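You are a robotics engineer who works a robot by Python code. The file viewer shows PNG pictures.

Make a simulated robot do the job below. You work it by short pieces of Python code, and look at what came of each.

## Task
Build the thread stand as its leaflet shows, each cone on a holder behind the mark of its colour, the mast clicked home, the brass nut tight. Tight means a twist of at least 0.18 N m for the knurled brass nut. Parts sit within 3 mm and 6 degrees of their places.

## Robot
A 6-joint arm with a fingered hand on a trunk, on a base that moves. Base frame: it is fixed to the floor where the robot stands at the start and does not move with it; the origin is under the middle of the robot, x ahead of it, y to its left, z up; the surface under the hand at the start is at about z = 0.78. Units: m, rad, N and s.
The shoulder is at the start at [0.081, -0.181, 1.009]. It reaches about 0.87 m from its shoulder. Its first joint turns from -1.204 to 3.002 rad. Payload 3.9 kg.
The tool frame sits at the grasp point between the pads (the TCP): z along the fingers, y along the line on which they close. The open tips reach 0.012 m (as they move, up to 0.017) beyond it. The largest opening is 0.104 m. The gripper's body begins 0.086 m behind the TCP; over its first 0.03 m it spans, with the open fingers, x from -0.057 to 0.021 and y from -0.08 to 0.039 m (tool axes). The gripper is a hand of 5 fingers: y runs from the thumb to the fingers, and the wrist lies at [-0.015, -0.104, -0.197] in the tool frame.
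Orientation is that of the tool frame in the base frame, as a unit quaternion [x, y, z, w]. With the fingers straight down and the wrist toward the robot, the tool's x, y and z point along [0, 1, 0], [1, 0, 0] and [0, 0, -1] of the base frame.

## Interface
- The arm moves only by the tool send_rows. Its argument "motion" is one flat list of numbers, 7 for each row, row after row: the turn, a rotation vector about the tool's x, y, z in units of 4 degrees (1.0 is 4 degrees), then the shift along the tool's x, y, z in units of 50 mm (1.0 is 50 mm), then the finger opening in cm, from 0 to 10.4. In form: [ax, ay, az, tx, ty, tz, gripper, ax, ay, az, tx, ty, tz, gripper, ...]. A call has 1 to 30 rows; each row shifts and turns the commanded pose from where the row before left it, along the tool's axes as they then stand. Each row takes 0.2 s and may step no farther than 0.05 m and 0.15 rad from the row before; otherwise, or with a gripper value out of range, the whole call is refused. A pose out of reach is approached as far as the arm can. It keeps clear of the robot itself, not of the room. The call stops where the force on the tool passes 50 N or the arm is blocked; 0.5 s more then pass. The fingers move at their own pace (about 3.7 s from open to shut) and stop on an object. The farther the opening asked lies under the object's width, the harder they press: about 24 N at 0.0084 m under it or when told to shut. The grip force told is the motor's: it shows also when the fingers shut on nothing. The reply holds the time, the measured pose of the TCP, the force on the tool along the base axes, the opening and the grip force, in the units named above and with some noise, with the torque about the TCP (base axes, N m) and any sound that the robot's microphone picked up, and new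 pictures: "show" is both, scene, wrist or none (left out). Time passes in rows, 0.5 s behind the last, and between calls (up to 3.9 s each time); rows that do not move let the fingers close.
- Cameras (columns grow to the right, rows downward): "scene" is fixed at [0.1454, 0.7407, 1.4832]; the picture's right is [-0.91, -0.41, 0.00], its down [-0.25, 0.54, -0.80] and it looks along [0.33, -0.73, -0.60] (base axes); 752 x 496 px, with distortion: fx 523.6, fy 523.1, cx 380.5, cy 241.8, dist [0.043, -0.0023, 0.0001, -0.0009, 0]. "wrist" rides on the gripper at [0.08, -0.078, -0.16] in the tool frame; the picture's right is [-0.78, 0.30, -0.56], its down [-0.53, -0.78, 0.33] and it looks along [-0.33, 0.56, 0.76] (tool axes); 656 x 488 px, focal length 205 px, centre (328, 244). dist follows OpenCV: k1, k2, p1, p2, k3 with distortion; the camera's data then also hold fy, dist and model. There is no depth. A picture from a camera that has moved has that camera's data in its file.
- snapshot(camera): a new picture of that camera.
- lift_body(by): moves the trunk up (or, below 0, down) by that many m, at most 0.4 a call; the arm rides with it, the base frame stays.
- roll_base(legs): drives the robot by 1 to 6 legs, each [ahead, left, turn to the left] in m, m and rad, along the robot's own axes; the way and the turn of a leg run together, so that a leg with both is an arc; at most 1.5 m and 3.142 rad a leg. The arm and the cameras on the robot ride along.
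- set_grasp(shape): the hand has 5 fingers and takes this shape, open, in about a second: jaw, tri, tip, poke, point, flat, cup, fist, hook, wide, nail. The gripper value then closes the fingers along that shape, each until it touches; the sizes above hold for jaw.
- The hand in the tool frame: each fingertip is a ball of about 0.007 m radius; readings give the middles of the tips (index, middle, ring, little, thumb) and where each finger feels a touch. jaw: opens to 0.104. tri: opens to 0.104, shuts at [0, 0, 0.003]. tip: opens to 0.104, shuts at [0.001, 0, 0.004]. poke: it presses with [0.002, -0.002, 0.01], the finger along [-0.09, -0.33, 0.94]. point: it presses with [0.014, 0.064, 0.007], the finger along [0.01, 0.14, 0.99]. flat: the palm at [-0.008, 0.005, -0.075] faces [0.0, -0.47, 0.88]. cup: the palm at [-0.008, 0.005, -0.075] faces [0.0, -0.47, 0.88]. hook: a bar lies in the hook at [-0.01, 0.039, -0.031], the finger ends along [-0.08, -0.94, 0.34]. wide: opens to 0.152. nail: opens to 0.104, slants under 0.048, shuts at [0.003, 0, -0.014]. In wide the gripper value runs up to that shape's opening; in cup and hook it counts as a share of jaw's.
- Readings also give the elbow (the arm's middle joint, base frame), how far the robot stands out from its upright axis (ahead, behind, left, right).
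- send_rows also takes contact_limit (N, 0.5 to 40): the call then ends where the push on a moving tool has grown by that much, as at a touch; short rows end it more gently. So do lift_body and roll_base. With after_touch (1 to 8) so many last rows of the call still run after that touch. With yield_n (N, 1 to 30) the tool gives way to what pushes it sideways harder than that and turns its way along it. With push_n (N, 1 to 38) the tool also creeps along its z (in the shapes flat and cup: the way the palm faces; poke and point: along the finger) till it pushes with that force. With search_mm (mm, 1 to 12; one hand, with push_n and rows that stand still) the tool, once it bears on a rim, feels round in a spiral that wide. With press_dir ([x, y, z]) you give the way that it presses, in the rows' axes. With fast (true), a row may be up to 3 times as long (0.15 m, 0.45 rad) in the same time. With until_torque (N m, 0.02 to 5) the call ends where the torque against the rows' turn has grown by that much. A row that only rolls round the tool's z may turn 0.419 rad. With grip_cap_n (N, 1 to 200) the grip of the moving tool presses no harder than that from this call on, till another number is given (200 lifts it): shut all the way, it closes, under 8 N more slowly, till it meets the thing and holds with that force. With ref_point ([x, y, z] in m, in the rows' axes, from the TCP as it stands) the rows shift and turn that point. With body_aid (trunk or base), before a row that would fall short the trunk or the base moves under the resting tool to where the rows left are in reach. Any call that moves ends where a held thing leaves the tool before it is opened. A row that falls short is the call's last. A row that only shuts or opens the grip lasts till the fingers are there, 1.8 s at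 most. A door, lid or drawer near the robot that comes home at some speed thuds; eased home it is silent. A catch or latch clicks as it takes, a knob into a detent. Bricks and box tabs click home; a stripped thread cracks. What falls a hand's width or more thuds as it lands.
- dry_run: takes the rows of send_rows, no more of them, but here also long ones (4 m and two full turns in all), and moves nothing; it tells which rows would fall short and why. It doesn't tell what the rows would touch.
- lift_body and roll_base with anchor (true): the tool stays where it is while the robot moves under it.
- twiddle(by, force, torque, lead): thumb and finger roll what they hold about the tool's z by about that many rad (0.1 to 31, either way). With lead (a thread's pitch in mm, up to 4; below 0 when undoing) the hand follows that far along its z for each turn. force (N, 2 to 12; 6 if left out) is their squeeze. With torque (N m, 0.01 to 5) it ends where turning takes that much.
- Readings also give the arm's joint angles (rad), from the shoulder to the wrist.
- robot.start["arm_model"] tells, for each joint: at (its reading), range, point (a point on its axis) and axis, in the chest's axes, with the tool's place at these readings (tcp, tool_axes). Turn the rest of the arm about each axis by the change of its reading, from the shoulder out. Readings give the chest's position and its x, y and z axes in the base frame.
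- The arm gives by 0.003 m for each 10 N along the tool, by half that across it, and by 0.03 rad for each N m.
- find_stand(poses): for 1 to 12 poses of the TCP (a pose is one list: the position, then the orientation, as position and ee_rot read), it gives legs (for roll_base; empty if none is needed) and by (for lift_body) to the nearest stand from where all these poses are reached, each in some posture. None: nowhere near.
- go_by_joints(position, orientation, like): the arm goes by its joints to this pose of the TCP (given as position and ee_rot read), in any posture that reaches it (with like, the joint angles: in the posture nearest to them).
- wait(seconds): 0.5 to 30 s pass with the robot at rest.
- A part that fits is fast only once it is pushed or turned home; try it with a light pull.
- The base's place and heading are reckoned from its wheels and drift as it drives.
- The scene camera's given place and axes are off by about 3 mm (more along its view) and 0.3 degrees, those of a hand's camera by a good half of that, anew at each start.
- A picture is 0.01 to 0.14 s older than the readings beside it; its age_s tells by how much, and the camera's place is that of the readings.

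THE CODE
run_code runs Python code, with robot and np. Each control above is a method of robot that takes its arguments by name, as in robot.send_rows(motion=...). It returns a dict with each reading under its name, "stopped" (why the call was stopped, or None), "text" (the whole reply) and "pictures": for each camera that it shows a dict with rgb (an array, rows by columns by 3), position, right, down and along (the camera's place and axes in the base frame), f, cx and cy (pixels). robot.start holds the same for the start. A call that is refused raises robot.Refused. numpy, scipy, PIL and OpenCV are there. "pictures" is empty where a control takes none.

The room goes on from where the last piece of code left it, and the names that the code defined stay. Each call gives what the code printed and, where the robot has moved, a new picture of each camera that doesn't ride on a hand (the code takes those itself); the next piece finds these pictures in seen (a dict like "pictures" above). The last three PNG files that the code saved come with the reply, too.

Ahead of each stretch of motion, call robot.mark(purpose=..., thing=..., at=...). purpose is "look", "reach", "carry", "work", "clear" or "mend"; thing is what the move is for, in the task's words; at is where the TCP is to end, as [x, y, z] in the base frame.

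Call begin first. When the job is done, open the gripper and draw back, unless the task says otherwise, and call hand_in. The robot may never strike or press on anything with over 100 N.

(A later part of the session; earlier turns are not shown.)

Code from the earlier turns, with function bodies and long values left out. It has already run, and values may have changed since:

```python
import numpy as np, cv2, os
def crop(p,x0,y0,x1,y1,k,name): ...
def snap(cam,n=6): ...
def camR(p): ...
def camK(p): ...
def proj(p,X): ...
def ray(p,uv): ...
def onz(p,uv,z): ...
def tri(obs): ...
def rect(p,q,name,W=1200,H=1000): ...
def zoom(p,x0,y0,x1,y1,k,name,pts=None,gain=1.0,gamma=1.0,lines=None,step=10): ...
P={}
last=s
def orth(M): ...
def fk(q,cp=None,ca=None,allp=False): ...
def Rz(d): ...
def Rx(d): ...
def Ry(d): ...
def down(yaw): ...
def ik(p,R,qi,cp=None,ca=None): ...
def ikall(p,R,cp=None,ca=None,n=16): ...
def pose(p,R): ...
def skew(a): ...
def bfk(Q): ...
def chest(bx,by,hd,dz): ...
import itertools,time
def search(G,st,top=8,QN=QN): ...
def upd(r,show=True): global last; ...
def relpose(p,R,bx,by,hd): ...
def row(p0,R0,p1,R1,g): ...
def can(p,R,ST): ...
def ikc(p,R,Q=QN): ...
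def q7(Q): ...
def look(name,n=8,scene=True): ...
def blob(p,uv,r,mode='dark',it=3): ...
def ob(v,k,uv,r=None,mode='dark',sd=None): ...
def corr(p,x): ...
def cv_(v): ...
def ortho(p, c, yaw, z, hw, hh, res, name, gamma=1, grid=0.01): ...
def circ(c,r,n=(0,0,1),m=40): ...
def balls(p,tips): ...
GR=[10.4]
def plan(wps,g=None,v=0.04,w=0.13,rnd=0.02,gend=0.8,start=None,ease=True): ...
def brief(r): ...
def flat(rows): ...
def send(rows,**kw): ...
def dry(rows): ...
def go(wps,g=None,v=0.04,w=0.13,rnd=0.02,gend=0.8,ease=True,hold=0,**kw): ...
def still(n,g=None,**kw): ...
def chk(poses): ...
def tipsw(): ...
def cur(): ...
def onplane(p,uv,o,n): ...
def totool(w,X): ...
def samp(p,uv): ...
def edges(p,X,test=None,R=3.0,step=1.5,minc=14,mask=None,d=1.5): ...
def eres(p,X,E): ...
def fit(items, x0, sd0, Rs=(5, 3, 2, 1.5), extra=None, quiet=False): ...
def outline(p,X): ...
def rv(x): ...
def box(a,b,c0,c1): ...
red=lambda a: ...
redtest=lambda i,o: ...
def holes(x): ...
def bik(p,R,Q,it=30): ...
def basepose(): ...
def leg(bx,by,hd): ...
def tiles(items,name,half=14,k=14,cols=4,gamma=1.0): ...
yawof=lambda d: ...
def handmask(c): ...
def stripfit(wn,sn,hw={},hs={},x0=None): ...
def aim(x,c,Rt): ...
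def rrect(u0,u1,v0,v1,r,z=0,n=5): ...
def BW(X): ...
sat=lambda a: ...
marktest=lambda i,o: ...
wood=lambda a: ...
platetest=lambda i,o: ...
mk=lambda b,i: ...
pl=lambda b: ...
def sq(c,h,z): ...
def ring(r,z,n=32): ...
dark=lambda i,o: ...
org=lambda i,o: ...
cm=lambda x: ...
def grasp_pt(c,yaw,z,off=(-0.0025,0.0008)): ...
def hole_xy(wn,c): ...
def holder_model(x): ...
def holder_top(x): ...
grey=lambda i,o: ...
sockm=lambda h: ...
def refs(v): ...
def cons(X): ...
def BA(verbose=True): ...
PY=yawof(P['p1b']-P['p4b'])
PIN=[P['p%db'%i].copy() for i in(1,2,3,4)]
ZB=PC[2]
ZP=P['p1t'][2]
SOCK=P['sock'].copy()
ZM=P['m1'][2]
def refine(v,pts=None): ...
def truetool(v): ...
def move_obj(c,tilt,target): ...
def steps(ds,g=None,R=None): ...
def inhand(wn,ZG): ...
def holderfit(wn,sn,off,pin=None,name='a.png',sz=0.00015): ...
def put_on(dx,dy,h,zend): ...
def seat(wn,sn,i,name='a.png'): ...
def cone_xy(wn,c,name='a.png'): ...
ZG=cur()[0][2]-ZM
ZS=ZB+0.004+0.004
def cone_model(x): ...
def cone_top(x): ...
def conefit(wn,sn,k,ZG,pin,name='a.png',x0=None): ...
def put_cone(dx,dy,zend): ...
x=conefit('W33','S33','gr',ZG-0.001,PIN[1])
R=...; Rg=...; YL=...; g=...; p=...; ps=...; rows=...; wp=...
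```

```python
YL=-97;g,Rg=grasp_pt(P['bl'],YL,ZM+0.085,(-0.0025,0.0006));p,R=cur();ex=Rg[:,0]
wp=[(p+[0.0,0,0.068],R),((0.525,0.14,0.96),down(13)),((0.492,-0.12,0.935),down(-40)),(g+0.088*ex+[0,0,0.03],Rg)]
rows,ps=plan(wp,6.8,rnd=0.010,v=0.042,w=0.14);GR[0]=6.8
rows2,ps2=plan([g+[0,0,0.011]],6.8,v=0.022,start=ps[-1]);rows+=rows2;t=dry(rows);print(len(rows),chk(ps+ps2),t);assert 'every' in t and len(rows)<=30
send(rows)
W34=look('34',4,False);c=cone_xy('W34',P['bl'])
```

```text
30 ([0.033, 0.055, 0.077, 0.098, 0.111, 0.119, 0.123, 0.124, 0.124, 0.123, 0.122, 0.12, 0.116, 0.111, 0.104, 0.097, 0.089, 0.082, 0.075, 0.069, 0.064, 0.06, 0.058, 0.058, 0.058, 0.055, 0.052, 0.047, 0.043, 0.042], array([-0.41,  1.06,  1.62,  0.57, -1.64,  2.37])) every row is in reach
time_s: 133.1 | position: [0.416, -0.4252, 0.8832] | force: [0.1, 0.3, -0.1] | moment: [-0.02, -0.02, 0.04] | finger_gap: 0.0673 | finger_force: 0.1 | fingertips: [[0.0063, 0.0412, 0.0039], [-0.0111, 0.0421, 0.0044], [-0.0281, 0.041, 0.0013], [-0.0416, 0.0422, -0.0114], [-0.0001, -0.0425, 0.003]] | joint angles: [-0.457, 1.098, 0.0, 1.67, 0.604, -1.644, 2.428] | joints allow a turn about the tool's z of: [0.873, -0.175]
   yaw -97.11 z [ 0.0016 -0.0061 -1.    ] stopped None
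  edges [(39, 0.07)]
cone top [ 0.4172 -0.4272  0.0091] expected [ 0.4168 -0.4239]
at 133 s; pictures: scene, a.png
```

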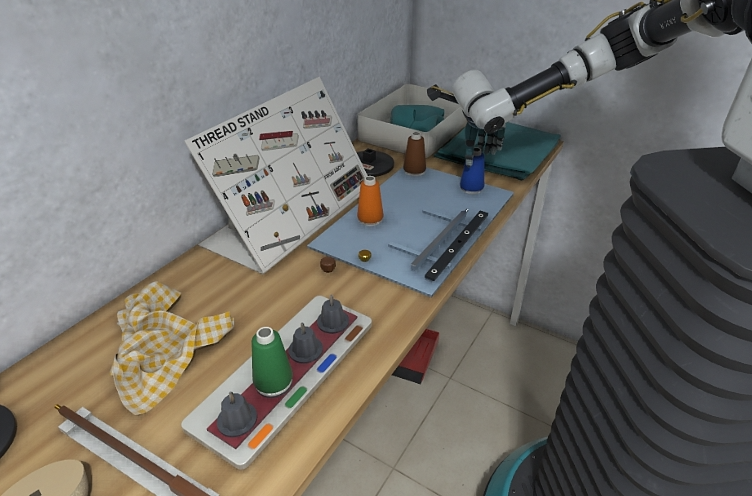

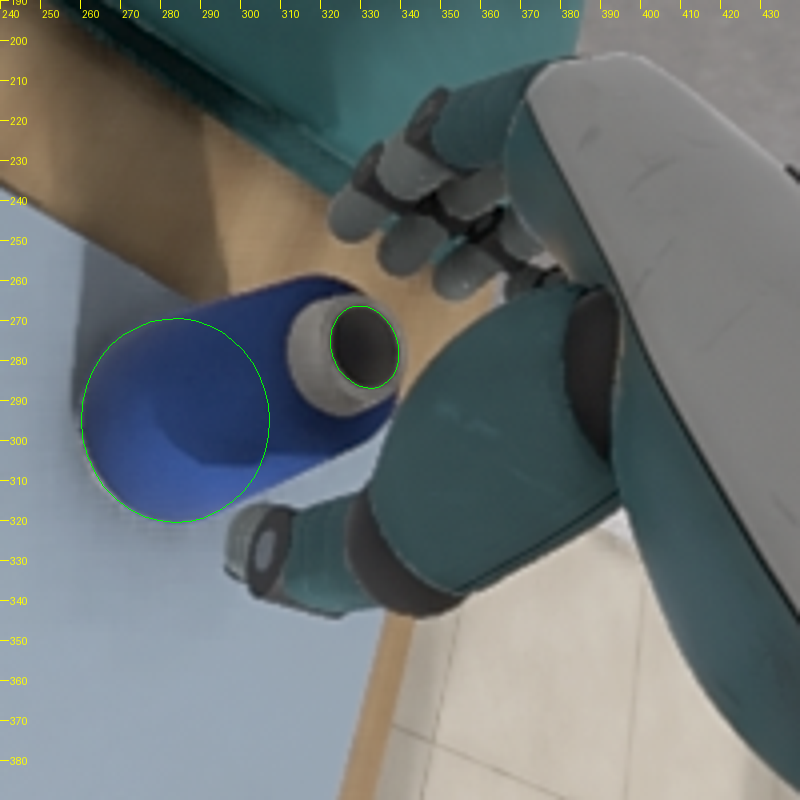

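```python
g,Rg=grasp_pt(c,YL,ZM+0.085,(-0.002,0.0006))
r=go([(g,Rg)],5.8,v=0.008)
r=still(2,2.6,grip_cap_n=10);ZG=cur()[0][2]-ZM
assert 0.034<r['finger_gap']<0.048 and r['finger_force']>4
Rp=down(40);tp=np.array([*PIN[2][:2],ZP+0.014+ZG])-Rp@[-0.003,0.0006,0]+[0.0015,-0.001,0]
p,R=cur()
wp=[(p+[0.002,0.002,0.018],R),((0.462,-0.375,0.915),down(-88)),((0.488,-0.2,0.945),down(-52)),((0.497,0.0,0.966),down(-5)),(tp,Rp)]
rows,ps=plan(wp+[tp-[0,0,0.078]],rnd=0.008);print(len(rows),chk(ps),dry(rows))
robot.mark(purpose='carry',thing='blue cone',at=[float(tp[0]),float(tp[1]),float(ZS+ZG)])
go(wp,2.6,rnd=0.008)
W35,S35=look('35',4);refine('W35');x=conefit('W35','S35','bl',ZG,PIN[2])
```

```text
time_s: 134.3 | position: [0.4197, -0.4265, 0.8696] | force: [0.9, 0.0, 0.8] | moment: [-0.04, 0.01, 0.0] | finger_gap: 0.0576 | finger_force: 0.0 | fingertips: [[0.0068, 0.0358, 0.0044], [-0.0115, 0.0365, 0.0041], [-0.0283, 0.0369, 0.0011], [-0.0409, 0.0347, -0.0097], [-0.0005, -0.0381, 0.0026]] | joint angles: [-0.405, 1.033, 0.0, 1.616, 0.548, -1.635, 2.372] | joints allow a turn about the tool's z of: [1.222, -0.349]
   yaw -96.99 z [ 0.0044  0.0057 -1.    ] stopped None
time_s: 135.5 | position: [0.4198, -0.4265, 0.8694] | force: [-0.3, 0.4, -0.1] | mean force: [0.06, 0.25, 0.5] | moment: [0.02, -0.02, -0.03] | finger_gap: 0.0381 | finger_force: 9.8 | fingertips: [[0.0058, 0.0259, 0.0039], [-0.0107, 0.0256, 0.0037], [-0.0279, 0.0192, 0.0006], [-0.042, 0.0217, -0.0115], [0.0002, -0.027, 0.0028]] | touch: [[0.0048, 0.0202, 0.0045], [-0.0107, 0.0206, 0.005], -, -, [-0.0013, -0.0226, 0.004]] | joint angles: [-0.405, 1.033, 0.0, 1.614, 0.546, -1.635, 2.37] | joints allow a turn about the tool's z of: [1.222, -0.349]
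   yaw -96.99 z [ 0.0044  0.0057 -1.    ] stopped None
24 ([0.041, 0.043, 0.051, 0.057, 0.064, 0.072, 0.081, 0.089, 0.095, 0.101, 0.105, 0.109, 0.112, 0.115, 0.117, 0.12, 0.123, 0.125, 0.125, 0.122, 0.111, 0.102, 0.095, 0.092], array([ 0.65, -0.2 ,  0.96, -0.14, -0.97, -0.04])) every row is in reach
time_s: 141.1 | position: [0.5151, 0.2426, 0.9626] | force: [0.0, 0.6, -2.1] | moment: [0.02, 0.01, 0.01] | finger_gap: 0.0366 | finger_force: 9.5 | fingertips: [[0.0058, 0.0259, 0.0039], [-0.0107, 0.0256, 0.0037], [-0.0279, 0.0192, 0.0006], [-0.042, 0.0217, -0.0115], [-0.0001, -0.0287, 0.0032]] | touch: [[0.005, 0.0209, 0.0039], [-0.0091, 0.0205, 0.0052], -, -, [-0.001, -0.0224, 0.0043]] | joint angles: [0.672, -0.223, 0.0, 1.182, -0.152, -1.215, -0.054] | joints allow a turn about the tool's z of: [0.175, -1.047]
   yaw 39.84 z [-0.0008 -0.0018 -1.    ] stopped None
W35 refs 4 left 0.36 fix [-0.0003 -0.0005  0.0011  0.0013  0.0006  0.0004]
  edges [(56, 0.75), (53, 0.18)]
cone tilt [1.268 0.423] in tool [-0.0003  0.0001  0.0839] bottom-pin [ 1.7  2.9 12.9] top-pin [2.6 0.4]
at 141 s; pictures: scene, a.png
```

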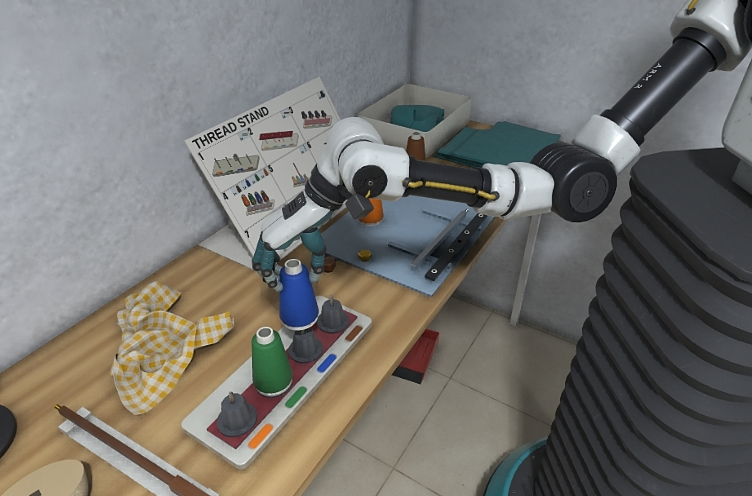

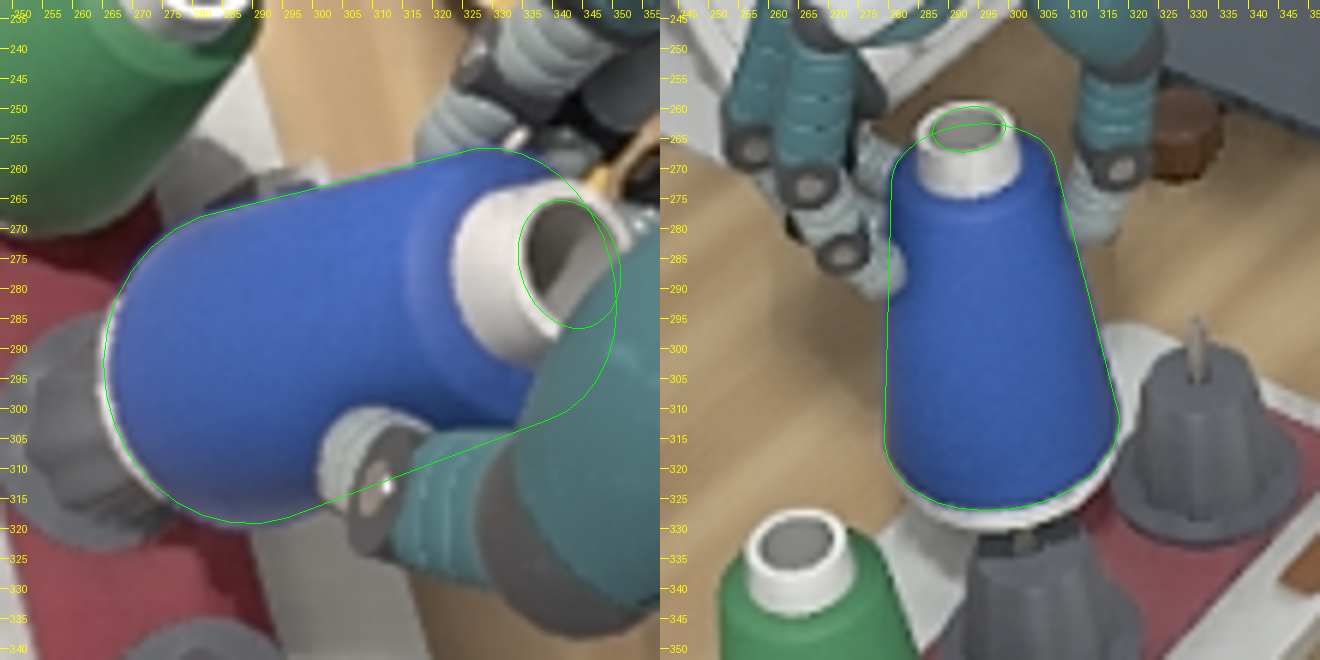

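```python
r=put_cone(-1.8,-2.2,ZS+0.084)
if r['position'][2]<ZS+0.087:
    robot.mark(purpose='clear',thing='blue cone',at=[0.513,0.24,0.955]);still(1,6.0)
W36,S36=look('36',4);refine('W36');x=conefit('W36','S36','bl',ZG-0.001,PIN[2]);print(x[2]-ZB)
YR=-30;g,Rg=grasp_pt(P['br']+[0,-0.002,0],YR,ZM+0.085,(-0.002,0.0006));p,R=cur()
wp=[(p+[0.0,0,0.065],R),((0.5,-0.1,0.945),down(0)),((0.515,-0.27,0.938),down(-22)),(g+[-0.006,0.014,0.058],Rg),g+[0,0,0.04]]
rows,ps=plan(wp+[g],6.2,rnd=0.010);print(len(rows),chk(ps),dry(rows))
```

```text
every row is in reach
time_s: 145.6 | position: [0.5145, 0.2394, 0.8858] | force: [0.5, 0.4, 0.3] | moment: [0.0, 0.02, 0.0] | finger_gap: 0.0372 | finger_force: 10.0 | fingertips: [[0.0057, 0.0249, 0.0043], [-0.0107, 0.0256, 0.0037], [-0.0279, 0.0192, 0.0006], [-0.042, 0.0217, -0.0115], [-0.0001, -0.0287, 0.0032]] | touch: [[0.0048, 0.0214, 0.0037], [-0.0095, 0.021, 0.0039], -, -, [-0.0016, -0.0225, 0.0042]] | joint angles: [0.634, -0.199, 0.0, 0.997, -0.143, -0.993, -0.037] | joints allow a turn about the tool's z of: [0.349, -0.873] | stopped in row 19: the force on the tool changed by as much as was asked; the commanded pose now lies on the row's line, as far along as the tool got
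   yaw 39.84 z [ 0.0001 -0.0045 -1.    ] stopped stopped in row 19: the force on the tool changed by as much as was asked; the commanded pose now lies on the row's line, as far along as the tool got
time_s: 146.7 | position: [0.5141, 0.2394, 0.8858] | force: [0.0, -0.8, -0.1] | mean force: [0.1, 0.15, 0.16] | moment: [0.02, 0.03, 0.03] | finger_gap: 0.0599 | finger_force: 0.0 | fingertips: [[0.0065, 0.0361, 0.0042], [-0.0109, 0.0377, 0.0036], [-0.0276, 0.0368, -0.0001], [-0.0434, 0.04, -0.0128], [-0.0002, -0.0386, 0.0029]] | joint angles: [0.634, -0.199, 0.0, 0.997, -0.143, -0.995, -0.038] | joints allow a turn about the tool's z of: [0.349, -0.873]
   yaw 39.84 z [-0.0017 -0.0036 -1.    ] stopped None
W36 refs 4 left 0.32 fix [-0.0001 -0.0005  0.0004  0.002  -0.0001  0.001 ]
  edges [(57, 0.36), (71, 0.11)]
cone tilt [0.1224 0.0352] in tool [-0.0007 -0.0002  0.0823] bottom-pin [  0.3  -0.8 -61.7] top-pin [ 0.4 -1. ]
0.00839713832721356
23 ([0.098, 0.107, 0.118, 0.125, 0.126, 0.124, 0.121, 0.117, 0.111, 0.104, 0.096, 0.087, 0.078, 0.067, 0.055, 0.043, 0.037, 0.036, 0.041, 0.047, 0.055, 0.056, 0.056], array([ 0.05,  0.92,  0.99,  0.48, -0.79,  0.87])) every row is in reach
at 147 s; pictures: scene, a.png
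```

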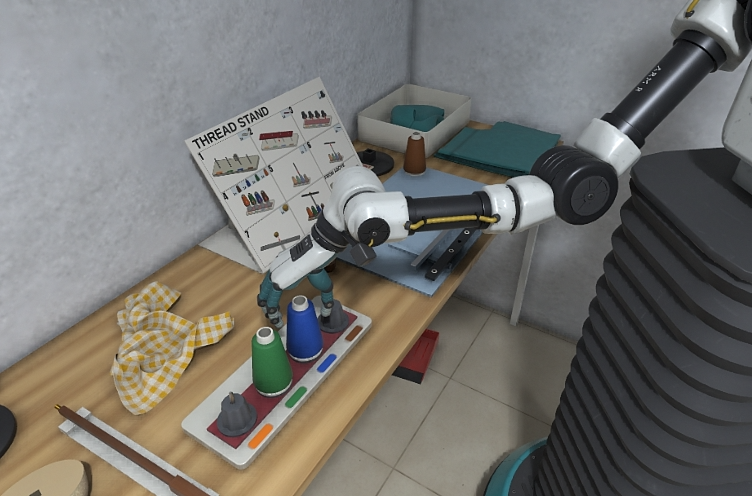

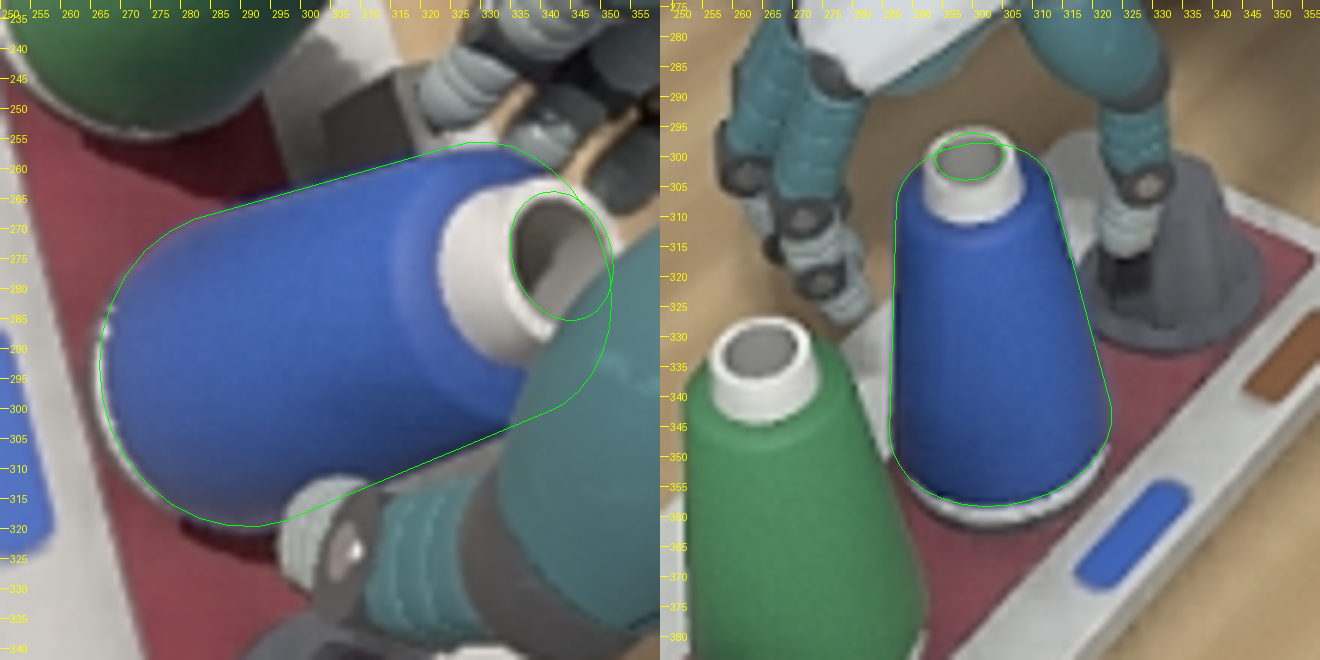

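```python
L=[np.array([[0.811,-0.557,0.868],[0.5835,-0.527,0.868],[0.5835,-0.527,0.782],[0.811,-0.557,0.782]]),np.array([[0.5835,-0.527,0.868],[0.55,-0.8325,0.868]])]
zoom(cv_('W30'),120,40,420,300,3.5,'a.png',lines=L,step=20,gamma=0.8)
```

```text
at 147 s; pictures: a.png
```

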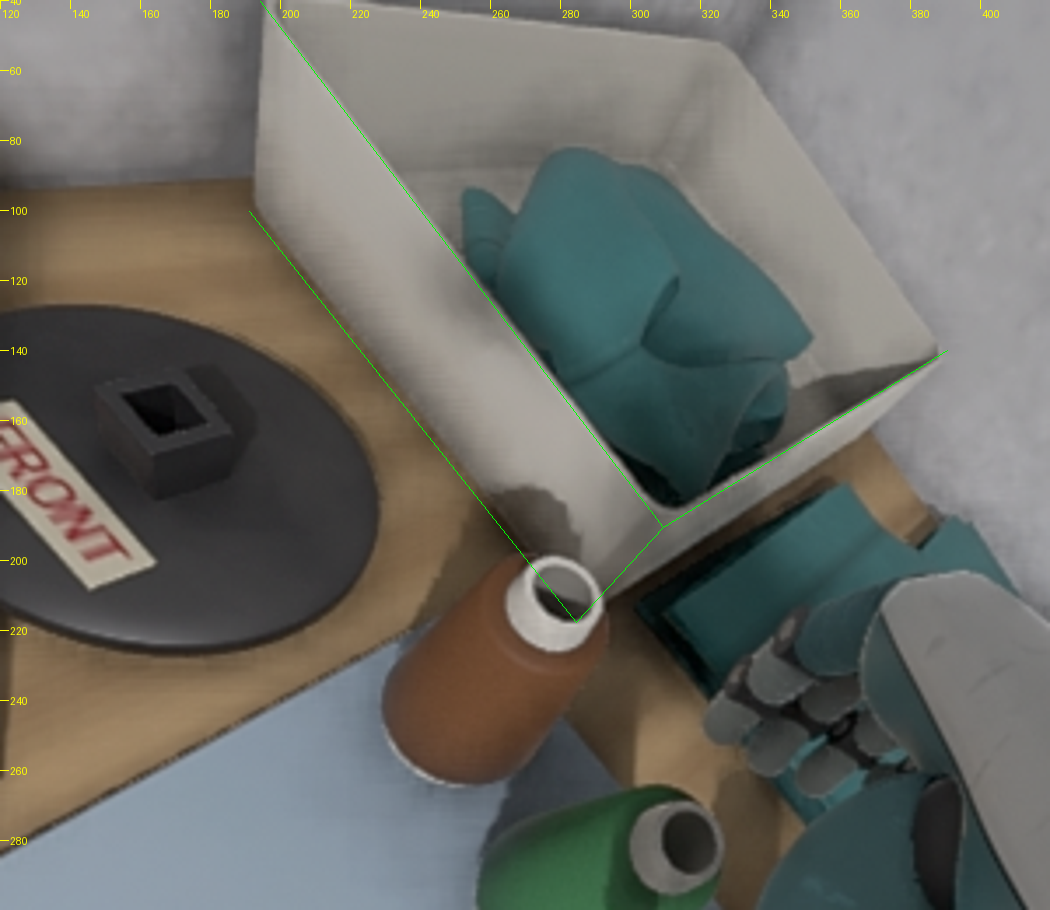

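```python
robot.mark(purpose='reach',thing='brown cone',at=[float(v) for v in g])
go(wp,6.2,rnd=0.010)
W37=look('37',4,False);c=cone_xy('W37',P['br'],'b.png')
assert np.linalg.norm(c-P['br'][:2])<0.005
g,Rg=grasp_pt(c,YR,ZM+0.086,(-0.002,0.0006))
r=go([(g+[0,0,0.02],Rg),g],v=0.013,rnd=0.004)
r=still(2,2.6,grip_cap_n=10);ZG=cur()[0][2]-ZM
assert 0.034<r['finger_gap']<0.048 and r['finger_force']>4
Rp=down(32);tp=np.array([*PIN[3][:2],ZP+0.014+ZG])-Rp@[-0.002,0.0006,0]+[0.002,-0.001,0]
p,R=cur()
wp=[(p+[-0.001,0.003,0.022],R),((0.505,-0.28,0.935),down(-22)),((0.49,-0.1,0.962),down(0)),(tp,Rp)]
rows,ps=plan(wp+[tp-[0,0,0.078]],rnd=0.008);print(len(rows),chk(ps),dry(rows))
robot.mark(purpose='carry',thing='brown cone',at=[float(tp[0]),float(tp[1]),float(ZS+ZG)])
go(wp,2.6,rnd=0.008)
W38,S38=look('38',4);refine('W38');x=conefit('W38','S38','br',ZG,PIN[3])
```

```text
time_s: 152.3 | position: [0.5851, -0.4465, 0.9091] | force: [-0.4, 0.2, 0.4] | moment: [0.0, 0.0, 0.01] | finger_gap: 0.061 | finger_force: 0.1 | fingertips: [[0.0061, 0.0367, 0.0049], [-0.0108, 0.0381, 0.0041], [-0.0276, 0.0368, -0.0001], [-0.0434, 0.0397, -0.0123], [-0.0003, -0.0378, 0.0025]] | joint angles: [-0.113, 1.063, 0.0, 1.199, 0.564, -0.859, 1.021] | joints allow a turn about the tool's z of: [1.047, -0.524]
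   yaw -29.84 z [-0.001   0.0017 -1.    ] stopped None
  edges [(36, 0.05)]
cone top [ 0.5863 -0.4504  0.0091] expected [ 0.5857 -0.4465]
time_s: 153.6 | position: [0.5887, -0.4481, 0.8715] | force: [0.5, -0.4, 0.2] | moment: [-0.01, -0.02, -0.01] | finger_gap: 0.061 | finger_force: 0.1 | fingertips: [[0.0061, 0.0367, 0.0049], [-0.0108, 0.0381, 0.0041], [-0.0276, 0.0368, -0.0001], [-0.0434, 0.0397, -0.0123], [-0.0003, -0.0378, 0.0025]] | joint angles: [0.019, 0.939, 0.0, 1.031, 0.487, -0.801, 0.901] | joints allow a turn about the tool's z of: [0.873, -0.524]
   yaw -29.84 z [-0.001   0.0017 -1.    ] stopped None
time_s: 155.2 | position: [0.5887, -0.4484, 0.8719] | force: [0.2, 0.3, -0.6] | mean force: [-0.03, -0.13, 0.06] | moment: [-0.03, -0.01, 0.01] | finger_gap: 0.0373 | finger_force: 8.4 | fingertips: [[0.0055, 0.0256, 0.0034], [-0.0122, 0.0248, 0.004], [-0.028, 0.0188, 0.0], [-0.0431, 0.0213, -0.0125], [0.0001, -0.0295, 0.0029]] | touch: [[0.0052, 0.0204, 0.0054], [-0.0085, 0.0207, 0.0048], -, -, [0.0003, -0.0231, 0.0029]] | joint angles: [0.019, 0.941, 0.0, 1.033, 0.485, -0.799, 0.904] | joints allow a turn about the tool's z of: [0.873, -0.524]
   yaw -29.84 z [ 0.  0. -1.] stopped None
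21 ([0.057, 0.058, 0.054, 0.045, 0.036, 0.032, 0.043, 0.056, 0.068, 0.077, 0.085, 0.095, 0.104, 0.111, 0.117, 0.121, 0.125, 0.127, 0.123, 0.119, 0.117], array([ 0.45, -0.13,  1.3 , -0.14, -1.11,  0.03])) every row is in reach
time_s: 160.2 | position: [0.5065, 0.1609, 0.9633] | force: [-0.4, 0.5, -0.6] | moment: [0.0, 0.01, -0.01] | finger_gap: 0.0356 | finger_force: 9.7 | fingertips: [[0.0055, 0.0256, 0.0034], [-0.0108, 0.0251, 0.0046], [-0.028, 0.0188, 0.0], [-0.0431, 0.0213, -0.0125], [0.0005, -0.0288, 0.0028]] | touch: [[0.0062, 0.021, 0.0048], [-0.0092, 0.0201, 0.0044], -, -, [0.0008, -0.0233, 0.0044]] | joint angles: [0.503, -0.141, 0.0, 1.482, -0.145, -1.333, 0.01] | joints allow a turn about the tool's z of: [0.349, -1.745]
   yaw 31.85 z [ 0.0045 -0.0002 -1.    ] stopped None
W38 refs 4 left 0.56 fix [-0.0005 -0.0008  0.0007  0.0013  0.0001 -0.    ]
  edges [(58, 0.21), (50, 0.19)]
cone tilt [-0.7868  0.3904] in tool [-0.002  -0.0019  0.0861] bottom-pin [ 2.9 -1.7 11.7] top-pin [ 3.7 -0.1]
at 160 s; pictures: scene, b.png, a.png
```

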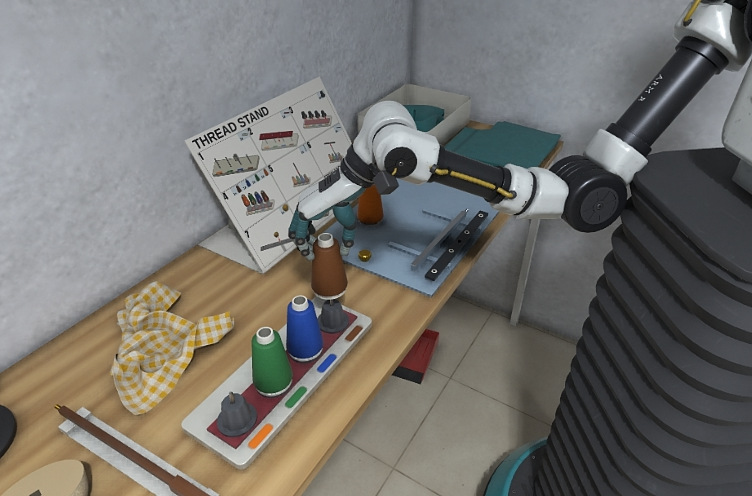

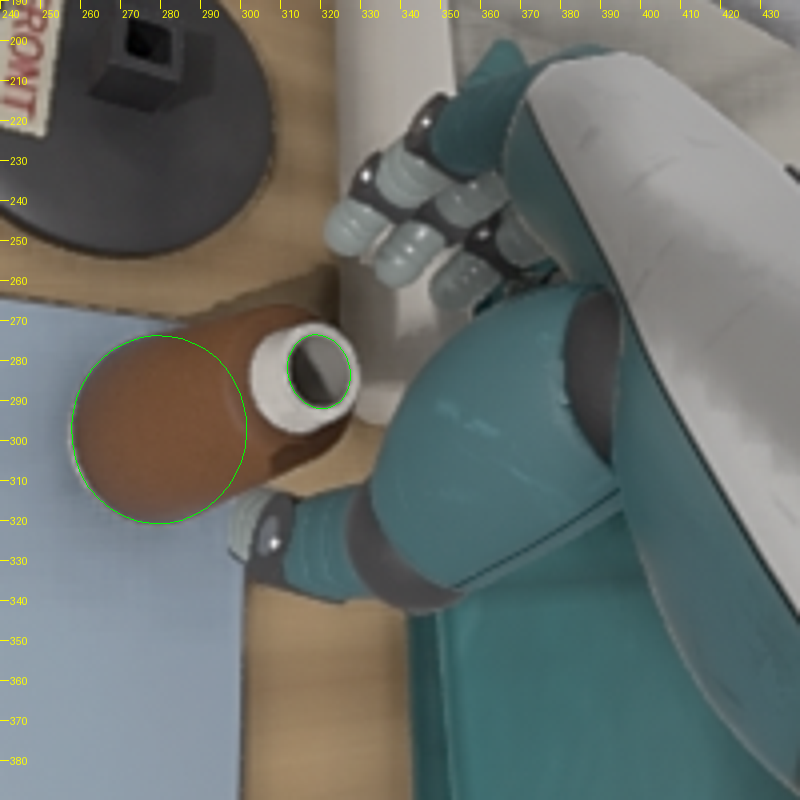

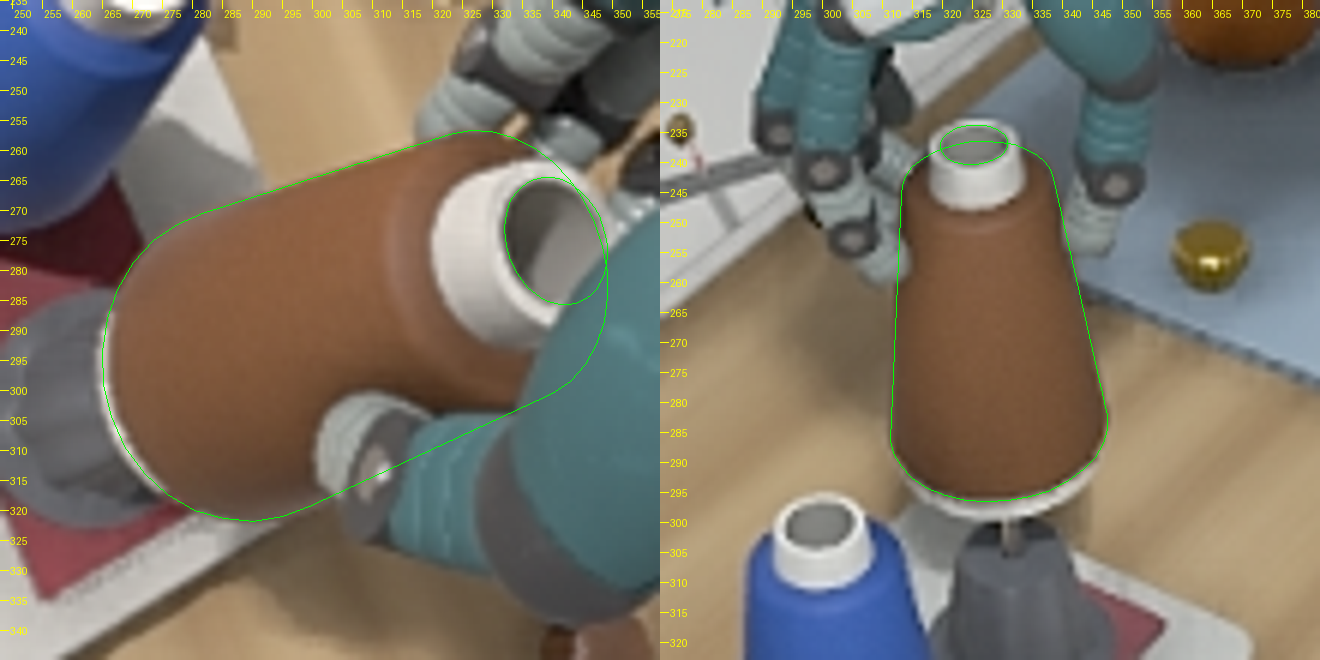

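```python
r=put_cone(-3.0,1.2,ZS+0.0855)
if r['position'][2]<ZS+0.089:
    robot.mark(purpose='clear',thing='brown cone',at=[0.503,0.162,0.955]);still(1,6.0)
W39,S39=look('39',4);refine('W39');x=conefit('W39','S39','br',ZG-0.001,PIN[3]);print(x[2]-ZB)
U_=Rz(PY)@[1,0,0];V_=Rz(PY)@[0,1,0];DN_=np.array([0,0,-1.])
RU=np.array([DN_,V_,U_]).T;RV=np.array([DN_,-U_,V_]).T
GO={'or':([0.593,-0.183,0.87],[-40,-25,-10]),'orh':([0.593,-0.17,0.925],[-40,-25,-10]),'p1h':([0.535,0.399,0.99],[25,40,55]),'p1':([0.535,0.399,0.888],[25,40,55])}
GM={'m':([0.408,-0.205,0.805],[-8.5]),'mh':([0.415,-0.19,0.85],[-8.5])}
st=list(itertools.product(np.arange(-0.14,0.07,0.03),np.arange(-0.08,0.3,0.03),np.arange(0,48,4),[0,-0.07,-0.14]))
for nm,Rm,qn in(('U',RU,[0.5,0.1,1.7,1.2,0.8,-2.5]),('U2',RU,[0.5,0.1,1.7,-1.8,-0.8,0.5]),('V',RV,[0.8,0.1,1.2,-1.5,-1.6,0.0]),('V2',RV,[0.8,0.1,1.2,1.5,1.6,-2.8])):
    # same seed serves pick and place only for U2 and V (no wrist flip)
    GP={'s':([SOCK[0],SOCK[1],0.965],[Rm]),'sh':([SOCK[0]+0.02,SOCK[1]-0.02,1.03],[Rm])}
    print(nm);search({**GM,**GP} if nm in('U2','V') else GP,st,top=3,QN=np.array(qn))
    if nm in('U2','V'): search({**GO,**GM,**GP},st,top=3,QN=np.array(qn))
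```

```text
every row is in reach
time_s: 164.8 | position: [0.5028, 0.1621, 0.8903] | force: [-0.4, 0.0, -0.1] | moment: [0.03, 0.06, 0.0] | finger_gap: 0.0352 | finger_force: 10.1 | fingertips: [[0.0055, 0.0256, 0.0034], [-0.0108, 0.0251, 0.0046], [-0.028, 0.0188, 0.0], [-0.0431, 0.0213, -0.0125], [0.0003, -0.0294, 0.0037]] | touch: [[0.0044, 0.0202, 0.0039], [-0.0089, 0.0199, 0.0047], -, -, [0.0013, -0.0226, 0.0038]] | joint angles: [0.442, -0.133, 0.0, 1.325, -0.147, -1.121, 0.035] | joints allow a turn about the tool's z of: [0.349, -1.396] | stopped in row 19: the force on the tool changed by as much as was asked; the commanded pose now lies on the row's line, as far along as the tool got
   yaw 31.85 z [ 0.  0. -1.] stopped stopped in row 19: the force on the tool changed by as much as was asked; the commanded pose now lies on the row's line, as far along as the tool got
time_s: 166.0 | position: [0.5017, 0.1616, 0.888] | force: [0.4, -0.8, -0.7] | mean force: [0.13, -0.16, 0.2] | moment: [0.0, 0.0, 0.0] | finger_gap: 0.062 | finger_force: 0.1 | fingertips: [[0.0059, 0.0369, 0.0049], [-0.0115, 0.0369, 0.0033], [-0.0277, 0.0367, 0.0001], [-0.0431, 0.0387, -0.0121], [0.0001, -0.0394, 0.0033]] | joint angles: [0.438, -0.134, 0.0, 1.326, -0.147, -1.119, 0.035] | joints allow a turn about the tool's z of: [0.349, -1.396]
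   yaw 31.85 z [ 0.  0. -1.] stopped None
W39 refs 4 left 0.30 fix [-0.0007 -0.0008  0.0004  0.0006 -0.0004  0.0004]
  edges [(57, 0.43), (64, 0.21)]
cone tilt [0.6581 0.1188] in tool [-0.0015  0.0002  0.0842] bottom-pin [ -1.3   0.7 -61.7] top-pin [-1.  -0.5]
0.008344808339136645
U
['s', 'sh']
[-0.11  0.28 20.   -0.14] [0.31 0.37] [0, 0]
[-0.11  0.25 24.   -0.14] [0.3  0.37] [0, 0]
[-0.14  0.28 20.   -0.14] [0.28 0.34] [0, 0]
U2
['m', 'mh', 's', 'sh']
[-0.14  0.28  8.    0.  ] [0.25 0.31 0.17 0.16] [0, 0, 0, 0]
[-0.05 -0.08 44.    0.  ] [0.41 0.32 0.21 0.15] [0, 0, 0, 0]
[-0.05 -0.08 40.    0.  ] [0.42 0.36 0.2  0.15] [0, 0, 0, 0]
['or', 'orh', 'p1h', 'p1', 'm', 'mh', 's', 'sh']
[-0.11  0.28 16.   -0.07] [0.12 0.22 0.2  0.22 0.21 0.13 0.11 0.11] [1, 1, 2, 2, 0, 0, 0, 0]
[-0.05  0.01 44.    0.  ] [0.33 0.24 0.25 0.13 0.26 0.11 0.17 0.11] [0, 0, 2, 1, 0, 0, 0, 0]
[-0.11  0.25 16.   -0.07] [0.19 0.27 0.14 0.15 0.24 0.16 0.1  0.1 ] [1, 1, 2, 2, 0, 0, 0, 0]
V
['m', 'mh', 's', 'sh']
[ 0.07  0.01 36.    0.  ] [0.22 0.2  0.17 0.26] [0, 0, 0, 0]
[ 0.07 -0.02 40.    0.  ] [0.23 0.22 0.17 0.26] [0, 0, 0, 0]
[ 0.07 -0.05 44.    0.  ] [0.25 0.25 0.16 0.26] [0, 0, 0, 0]
['or', 'orh', 'p1h', 'p1', 'm', 'mh', 's', 'sh']
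[ 0.01 -0.05 44.   -0.07] [0.23 0.12 0.03 0.05 0.19 0.08 0.1  0.19] [0, 0, 2, 2, 0, 0, 0, 0]
[ 0.04 -0.05 44.   -0.07] [ 0.2   0.08 -0.01 -0.    0.19  0.07  0.22  0.28] [0, 0, 1, 0, 0, 0, 0, 0]
[ 0.07 -0.05 44.    0.  ] [ 0.32  0.22 -0.01 -0.01  0.25  0.25  0.16  0.26] [0, 0, 2, 0, 0, 0, 0, 0]
V2
['s', 'sh']
[ 0.07  0.01 36.   -0.14] [0.29 0.38] [0, 0]
[ 0.07  0.04 36.   -0.14] [0.29 0.38] [0, 0]
[ 0.07  0.01 40.   -0.14] [0.28 0.38] [0, 0]
at 166 s; pictures: scene, a.png
```

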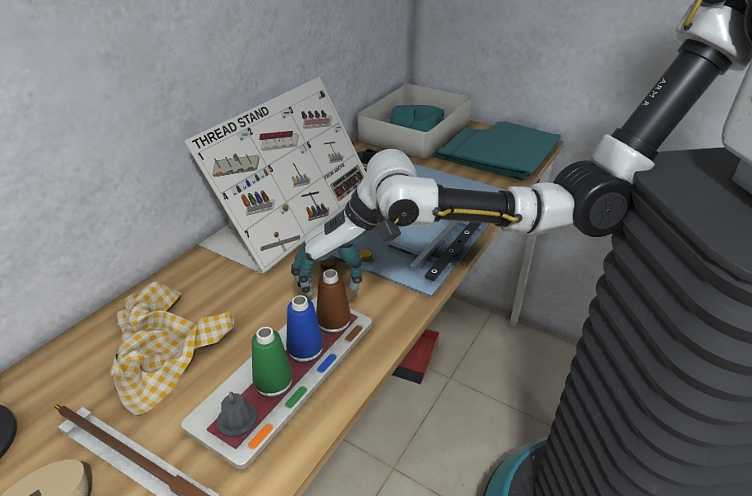

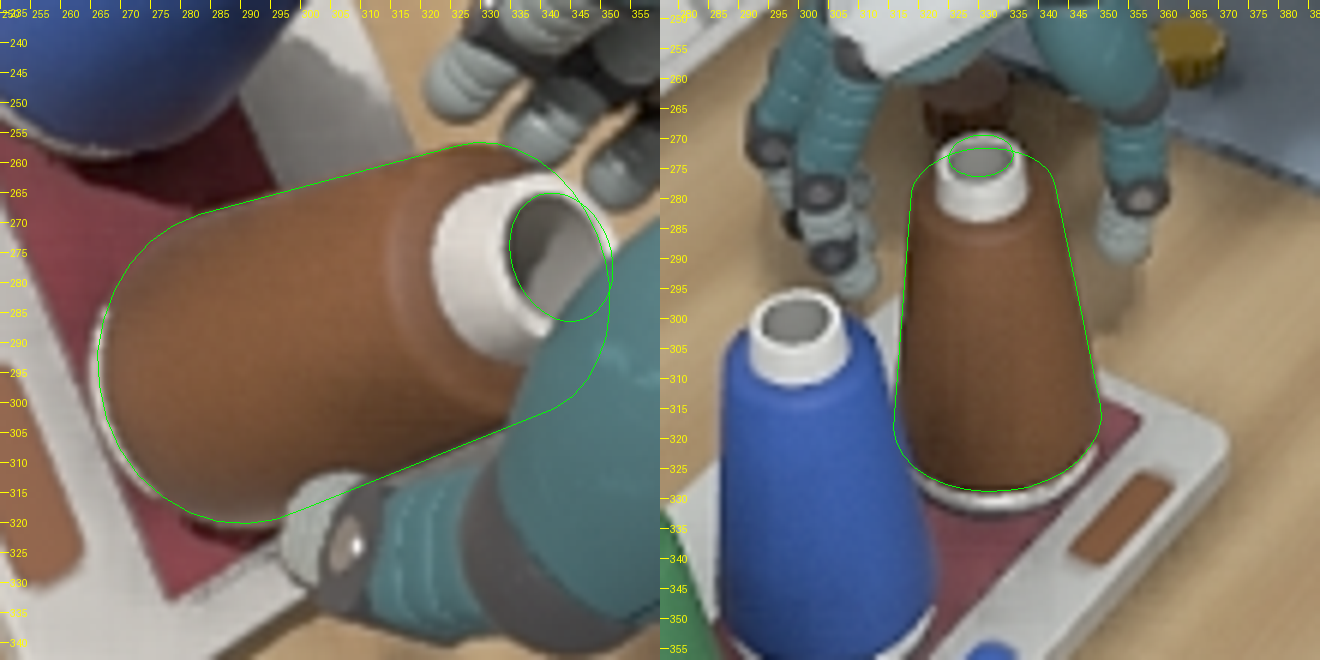

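```python
c0=cone_xy('W23',np.array([0.5922,-0.183]),'/tmp/x.bmp')
YO=-10;g,Rg=grasp_pt(c0,YO,ZM+0.086,(-0.002,0.0006));p,R=cur()
wp=[(p+[0.0,0,0.065],R),(g+[-0.006,0.02,0.066],Rg),g+[0,0,0.04]]
robot.mark(purpose='reach',thing='orange cone',at=[float(v) for v in g])
go(wp,6.2,rnd=0.010)
W40=look('40',4,False);c=cone_xy('W40',c0,'b.png')
assert np.linalg.norm(c-c0)<0.005
g,Rg=grasp_pt(c,YO,ZM+0.086,(-0.002,0.0006))
r=go([(g+[0,0,0.02],Rg),g],v=0.013,rnd=0.004)
r=still(2,2.6,grip_cap_n=10);ZG=cur()[0][2]-ZM
GO2={k:GO[k] for k in('p1h','p1')};GO2['p1v']=([0.53,0.3,1.02],[25,40,55])
GP={'s':([SOCK[0],SOCK[1],0.96],[RV]),'sh':([SOCK[0]+0.02,SOCK[1]-0.02,1.03],[RV])}
GX={'bar':([0.37,-0.167,0.803],[-7]),'barh':([0.385,-0.15,0.85],[-7]),'barP':([SOCK[0],SOCK[1],1.04],[PY]),'barPh':([SOCK[0],SOCK[1],1.09],[PY])}
st=list(itertools.product(np.arange(-0.08,0.07,0.02),np.arange(-0.16,0.16,0.02),np.arange(32,68,3),[0,-0.04,-0.08]))
search({**GO2,**GM,**GP},st,top=5,QN=np.array([0.6,0.2,1.3,-0.6,-1.5,0.2]))
search({**GO2,**GM},st,top=3,QN=np.array([0.6,0.2,1.3,-0.6,-1.5,0.2]))
search({**GP,**GX},st,top=3,QN=np.array([0.6,0.2,1.3,-0.6,-1.5,0.2]))
search({**GO2,**GM,**GP,**GX},st,top=3,QN=np.array([0.6,0.2,1.3,-0.6,-1.5,0.2]))
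```

```text
edges [(28, 0.96)]
cone top [ 0.5923 -0.1815  0.0086] expected [ 0.5922 -0.183 ]
time_s: 169.8 | position: [0.5947, -0.1794, 0.9118] | force: [0.1, 0.8, -0.2] | moment: [-0.02, 0.03, -0.01] | finger_gap: 0.0629 | finger_force: 0.1 | fingertips: [[0.0061, 0.0388, 0.004], [-0.0108, 0.0379, 0.004], [-0.0288, 0.038, -0.0007], [-0.0431, 0.0396, -0.0116], [0.0001, -0.0394, 0.0033]] | joint angles: [0.222, 0.564, 0.0, 1.463, 0.14, -1.201, 0.723] | joints allow a turn about the tool's z of: [1.571, -1.745]
   yaw -9.98 z [-0.0028  0.0002 -1.    ] stopped None
  edges [(8, 0.15)]
cone top [ 0.5895 -0.1785  0.0085] expected [ 0.5923 -0.1815]
time_s: 171.4 | position: [0.5882, -0.1749, 0.8713] | force: [0.1, -1.3, -0.1] | moment: [0.02, 0.0, 0.03] | finger_gap: 0.0633 | finger_force: 0.1 | fingertips: [[0.0061, 0.0388, 0.004], [-0.0108, 0.0379, 0.004], [-0.0288, 0.038, -0.0007], [-0.0431, 0.0396, -0.0116], [0.0001, -0.0394, 0.0033]] | touch: [-, [-0.0105, 0.032, 0.0046], -, -, -] | joint angles: [0.209, 0.508, 0.0, 1.368, 0.082, -1.094, 0.726] | joints allow a turn about the tool's z of: [1.396, -1.571]
   yaw -9.98 z [-0.0028  0.0002 -1.    ] stopped None
time_s: 173.0 | position: [0.5877, -0.1746, 0.8715] | force: [-0.8, 0.3, -0.3] | mean force: [0.55, -0.04, 0.11] | moment: [0.01, 0.0, 0.03] | finger_gap: 0.036 | finger_force: 7.2 | fingertips: [[0.0063, 0.0229, 0.0042], [-0.0111, 0.0311, 0.0042], [-0.0277, 0.0246, 0.0008], [-0.0429, 0.0244, -0.0121], [0.0012, -0.0247, 0.0028]] | touch: [[0.0023, 0.0191, 0.0057], [-0.0123, 0.0249, 0.0042], [-0.0252, 0.0201, 0.001], -, [-0.0006, -0.017, 0.0031]] | joint angles: [0.208, 0.508, 0.0, 1.372, 0.084, -1.096, 0.728] | joints allow a turn about the tool's z of: [1.396, -1.571]
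   yaw -9.98 z [-0.0043 -0.001  -1.    ] stopped None
['p1h', 'p1', 'p1v', 'm', 'mh', 's', 'sh']
[ 0.06 -0.1  59.    0.  ] [0.23 0.25 0.25 0.18 0.17 0.18 0.27] [2, 2, 2, 0, 0, 0, 0]
[ 0.06 -0.12 62.    0.  ] [0.28 0.22 0.34 0.16 0.19 0.17 0.27] [2, 2, 2, 0, 0, 0, 0]
[ 0.04 -0.1  53.   -0.04] [0.16 0.19 0.16 0.25 0.16 0.16 0.25] [2, 2, 2, 0, 0, 0, 0]
[ 0.04 -0.1  56.   -0.04] [0.21 0.23 0.27 0.19 0.15 0.19 0.26] [2, 2, 2, 0, 0, 0, 0]
[ 0.04 -0.12 59.   -0.04] [0.26 0.2  0.32 0.21 0.15 0.18 0.26] [2, 2, 2, 0, 0, 0, 0]
['p1h', 'p1', 'p1v', 'm', 'mh']
[ 0.04 -0.1  59.    0.  ] [0.27 0.21 0.34 0.2  0.19] [2, 2, 2, 0, 0]
[ 0.02 -0.08 56.    0.  ] [0.27 0.19 0.35 0.2  0.18] [2, 2, 2, 0, 0]
[ 0.06 -0.1  59.    0.  ] [0.23 0.25 0.25 0.18 0.17] [2, 2, 2, 0, 0]
['s', 'sh', 'bar', 'barh', 'barP', 'barPh']
[ 0.02 -0.08 56.   -0.04] [0.15 0.24 0.17 0.15 0.27 0.21] [0, 0, 0, 0, 0, 0]
[ 0.02 -0.04 50.   -0.04] [0.16 0.24 0.19 0.15 0.15 0.18] [0, 0, 0, 0, 0, 0]
[ 0.02 -0.06 53.   -0.04] [0.16 0.24 0.21 0.15 0.23 0.22] [0, 0, 0, 0, 0, 0]
['p1h', 'p1', 'p1v', 'm', 'mh', 's', 'sh', 'bar', 'barh', 'barP', 'barPh']
[ 0.02 -0.06 50.   -0.04] [0.15 0.18 0.2  0.17 0.14 0.11 0.22 0.22 0.16 0.14 0.17] [2, 2, 2, 0, 0, 0, 0, 0, 0, 0, 0]
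[ 0.02 -0.08 53.   -0.04] [0.21 0.23 0.28 0.19 0.17 0.11 0.22 0.11 0.16 0.22 0.21] [2, 2, 2, 0, 0, 0, 0, 0, 0, 0, 0]
[ 0.04 -0.06 56.    0.  ] [0.24 0.26 0.29 0.12 0.08 0.15 0.25 0.09 0.15 0.23 0.23] [2, 2, 2, 0, 0, 0, 0, 0, 0, 0, 0]
at 173 s; pictures: scene, b.png
```

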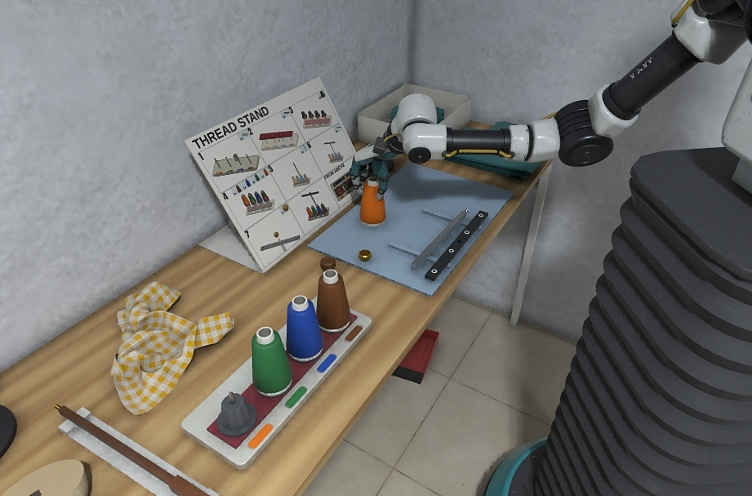

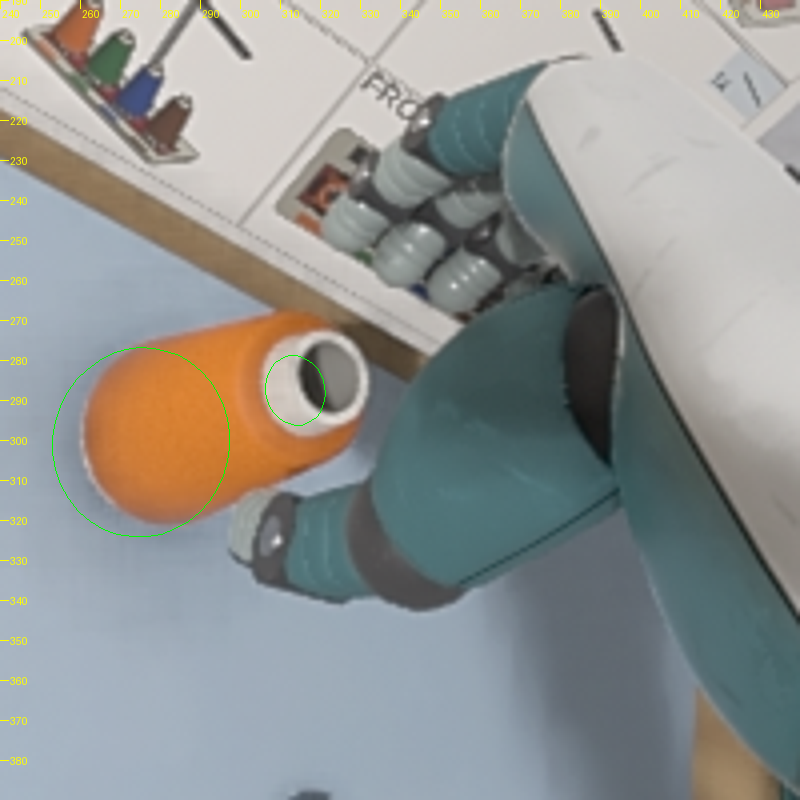

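```python
W41,S41=look('41',4);tc,R=cur()
x=conefit('W41','S41','or',ZG,np.r_[tc[:2],0],x0=np.r_[tc+R@[-0.011,0.004,ZG],0,0]);print((cone_top(x)-tc)@R,x[:3])
```

```text
edges [(52, 0.22), (33, 0.18)]
cone tilt [-2.73   -2.5284] in tool [-0.0126  0.0048  0.0869] bottom-pin [  2.1 -13.3 -80.5] top-pin [-2.8 -8. ]
[-0.0084 -0.0015 -0.0245] [ 0.5898 -0.1879  0.7846]
at 173 s; pictures: a.png
```

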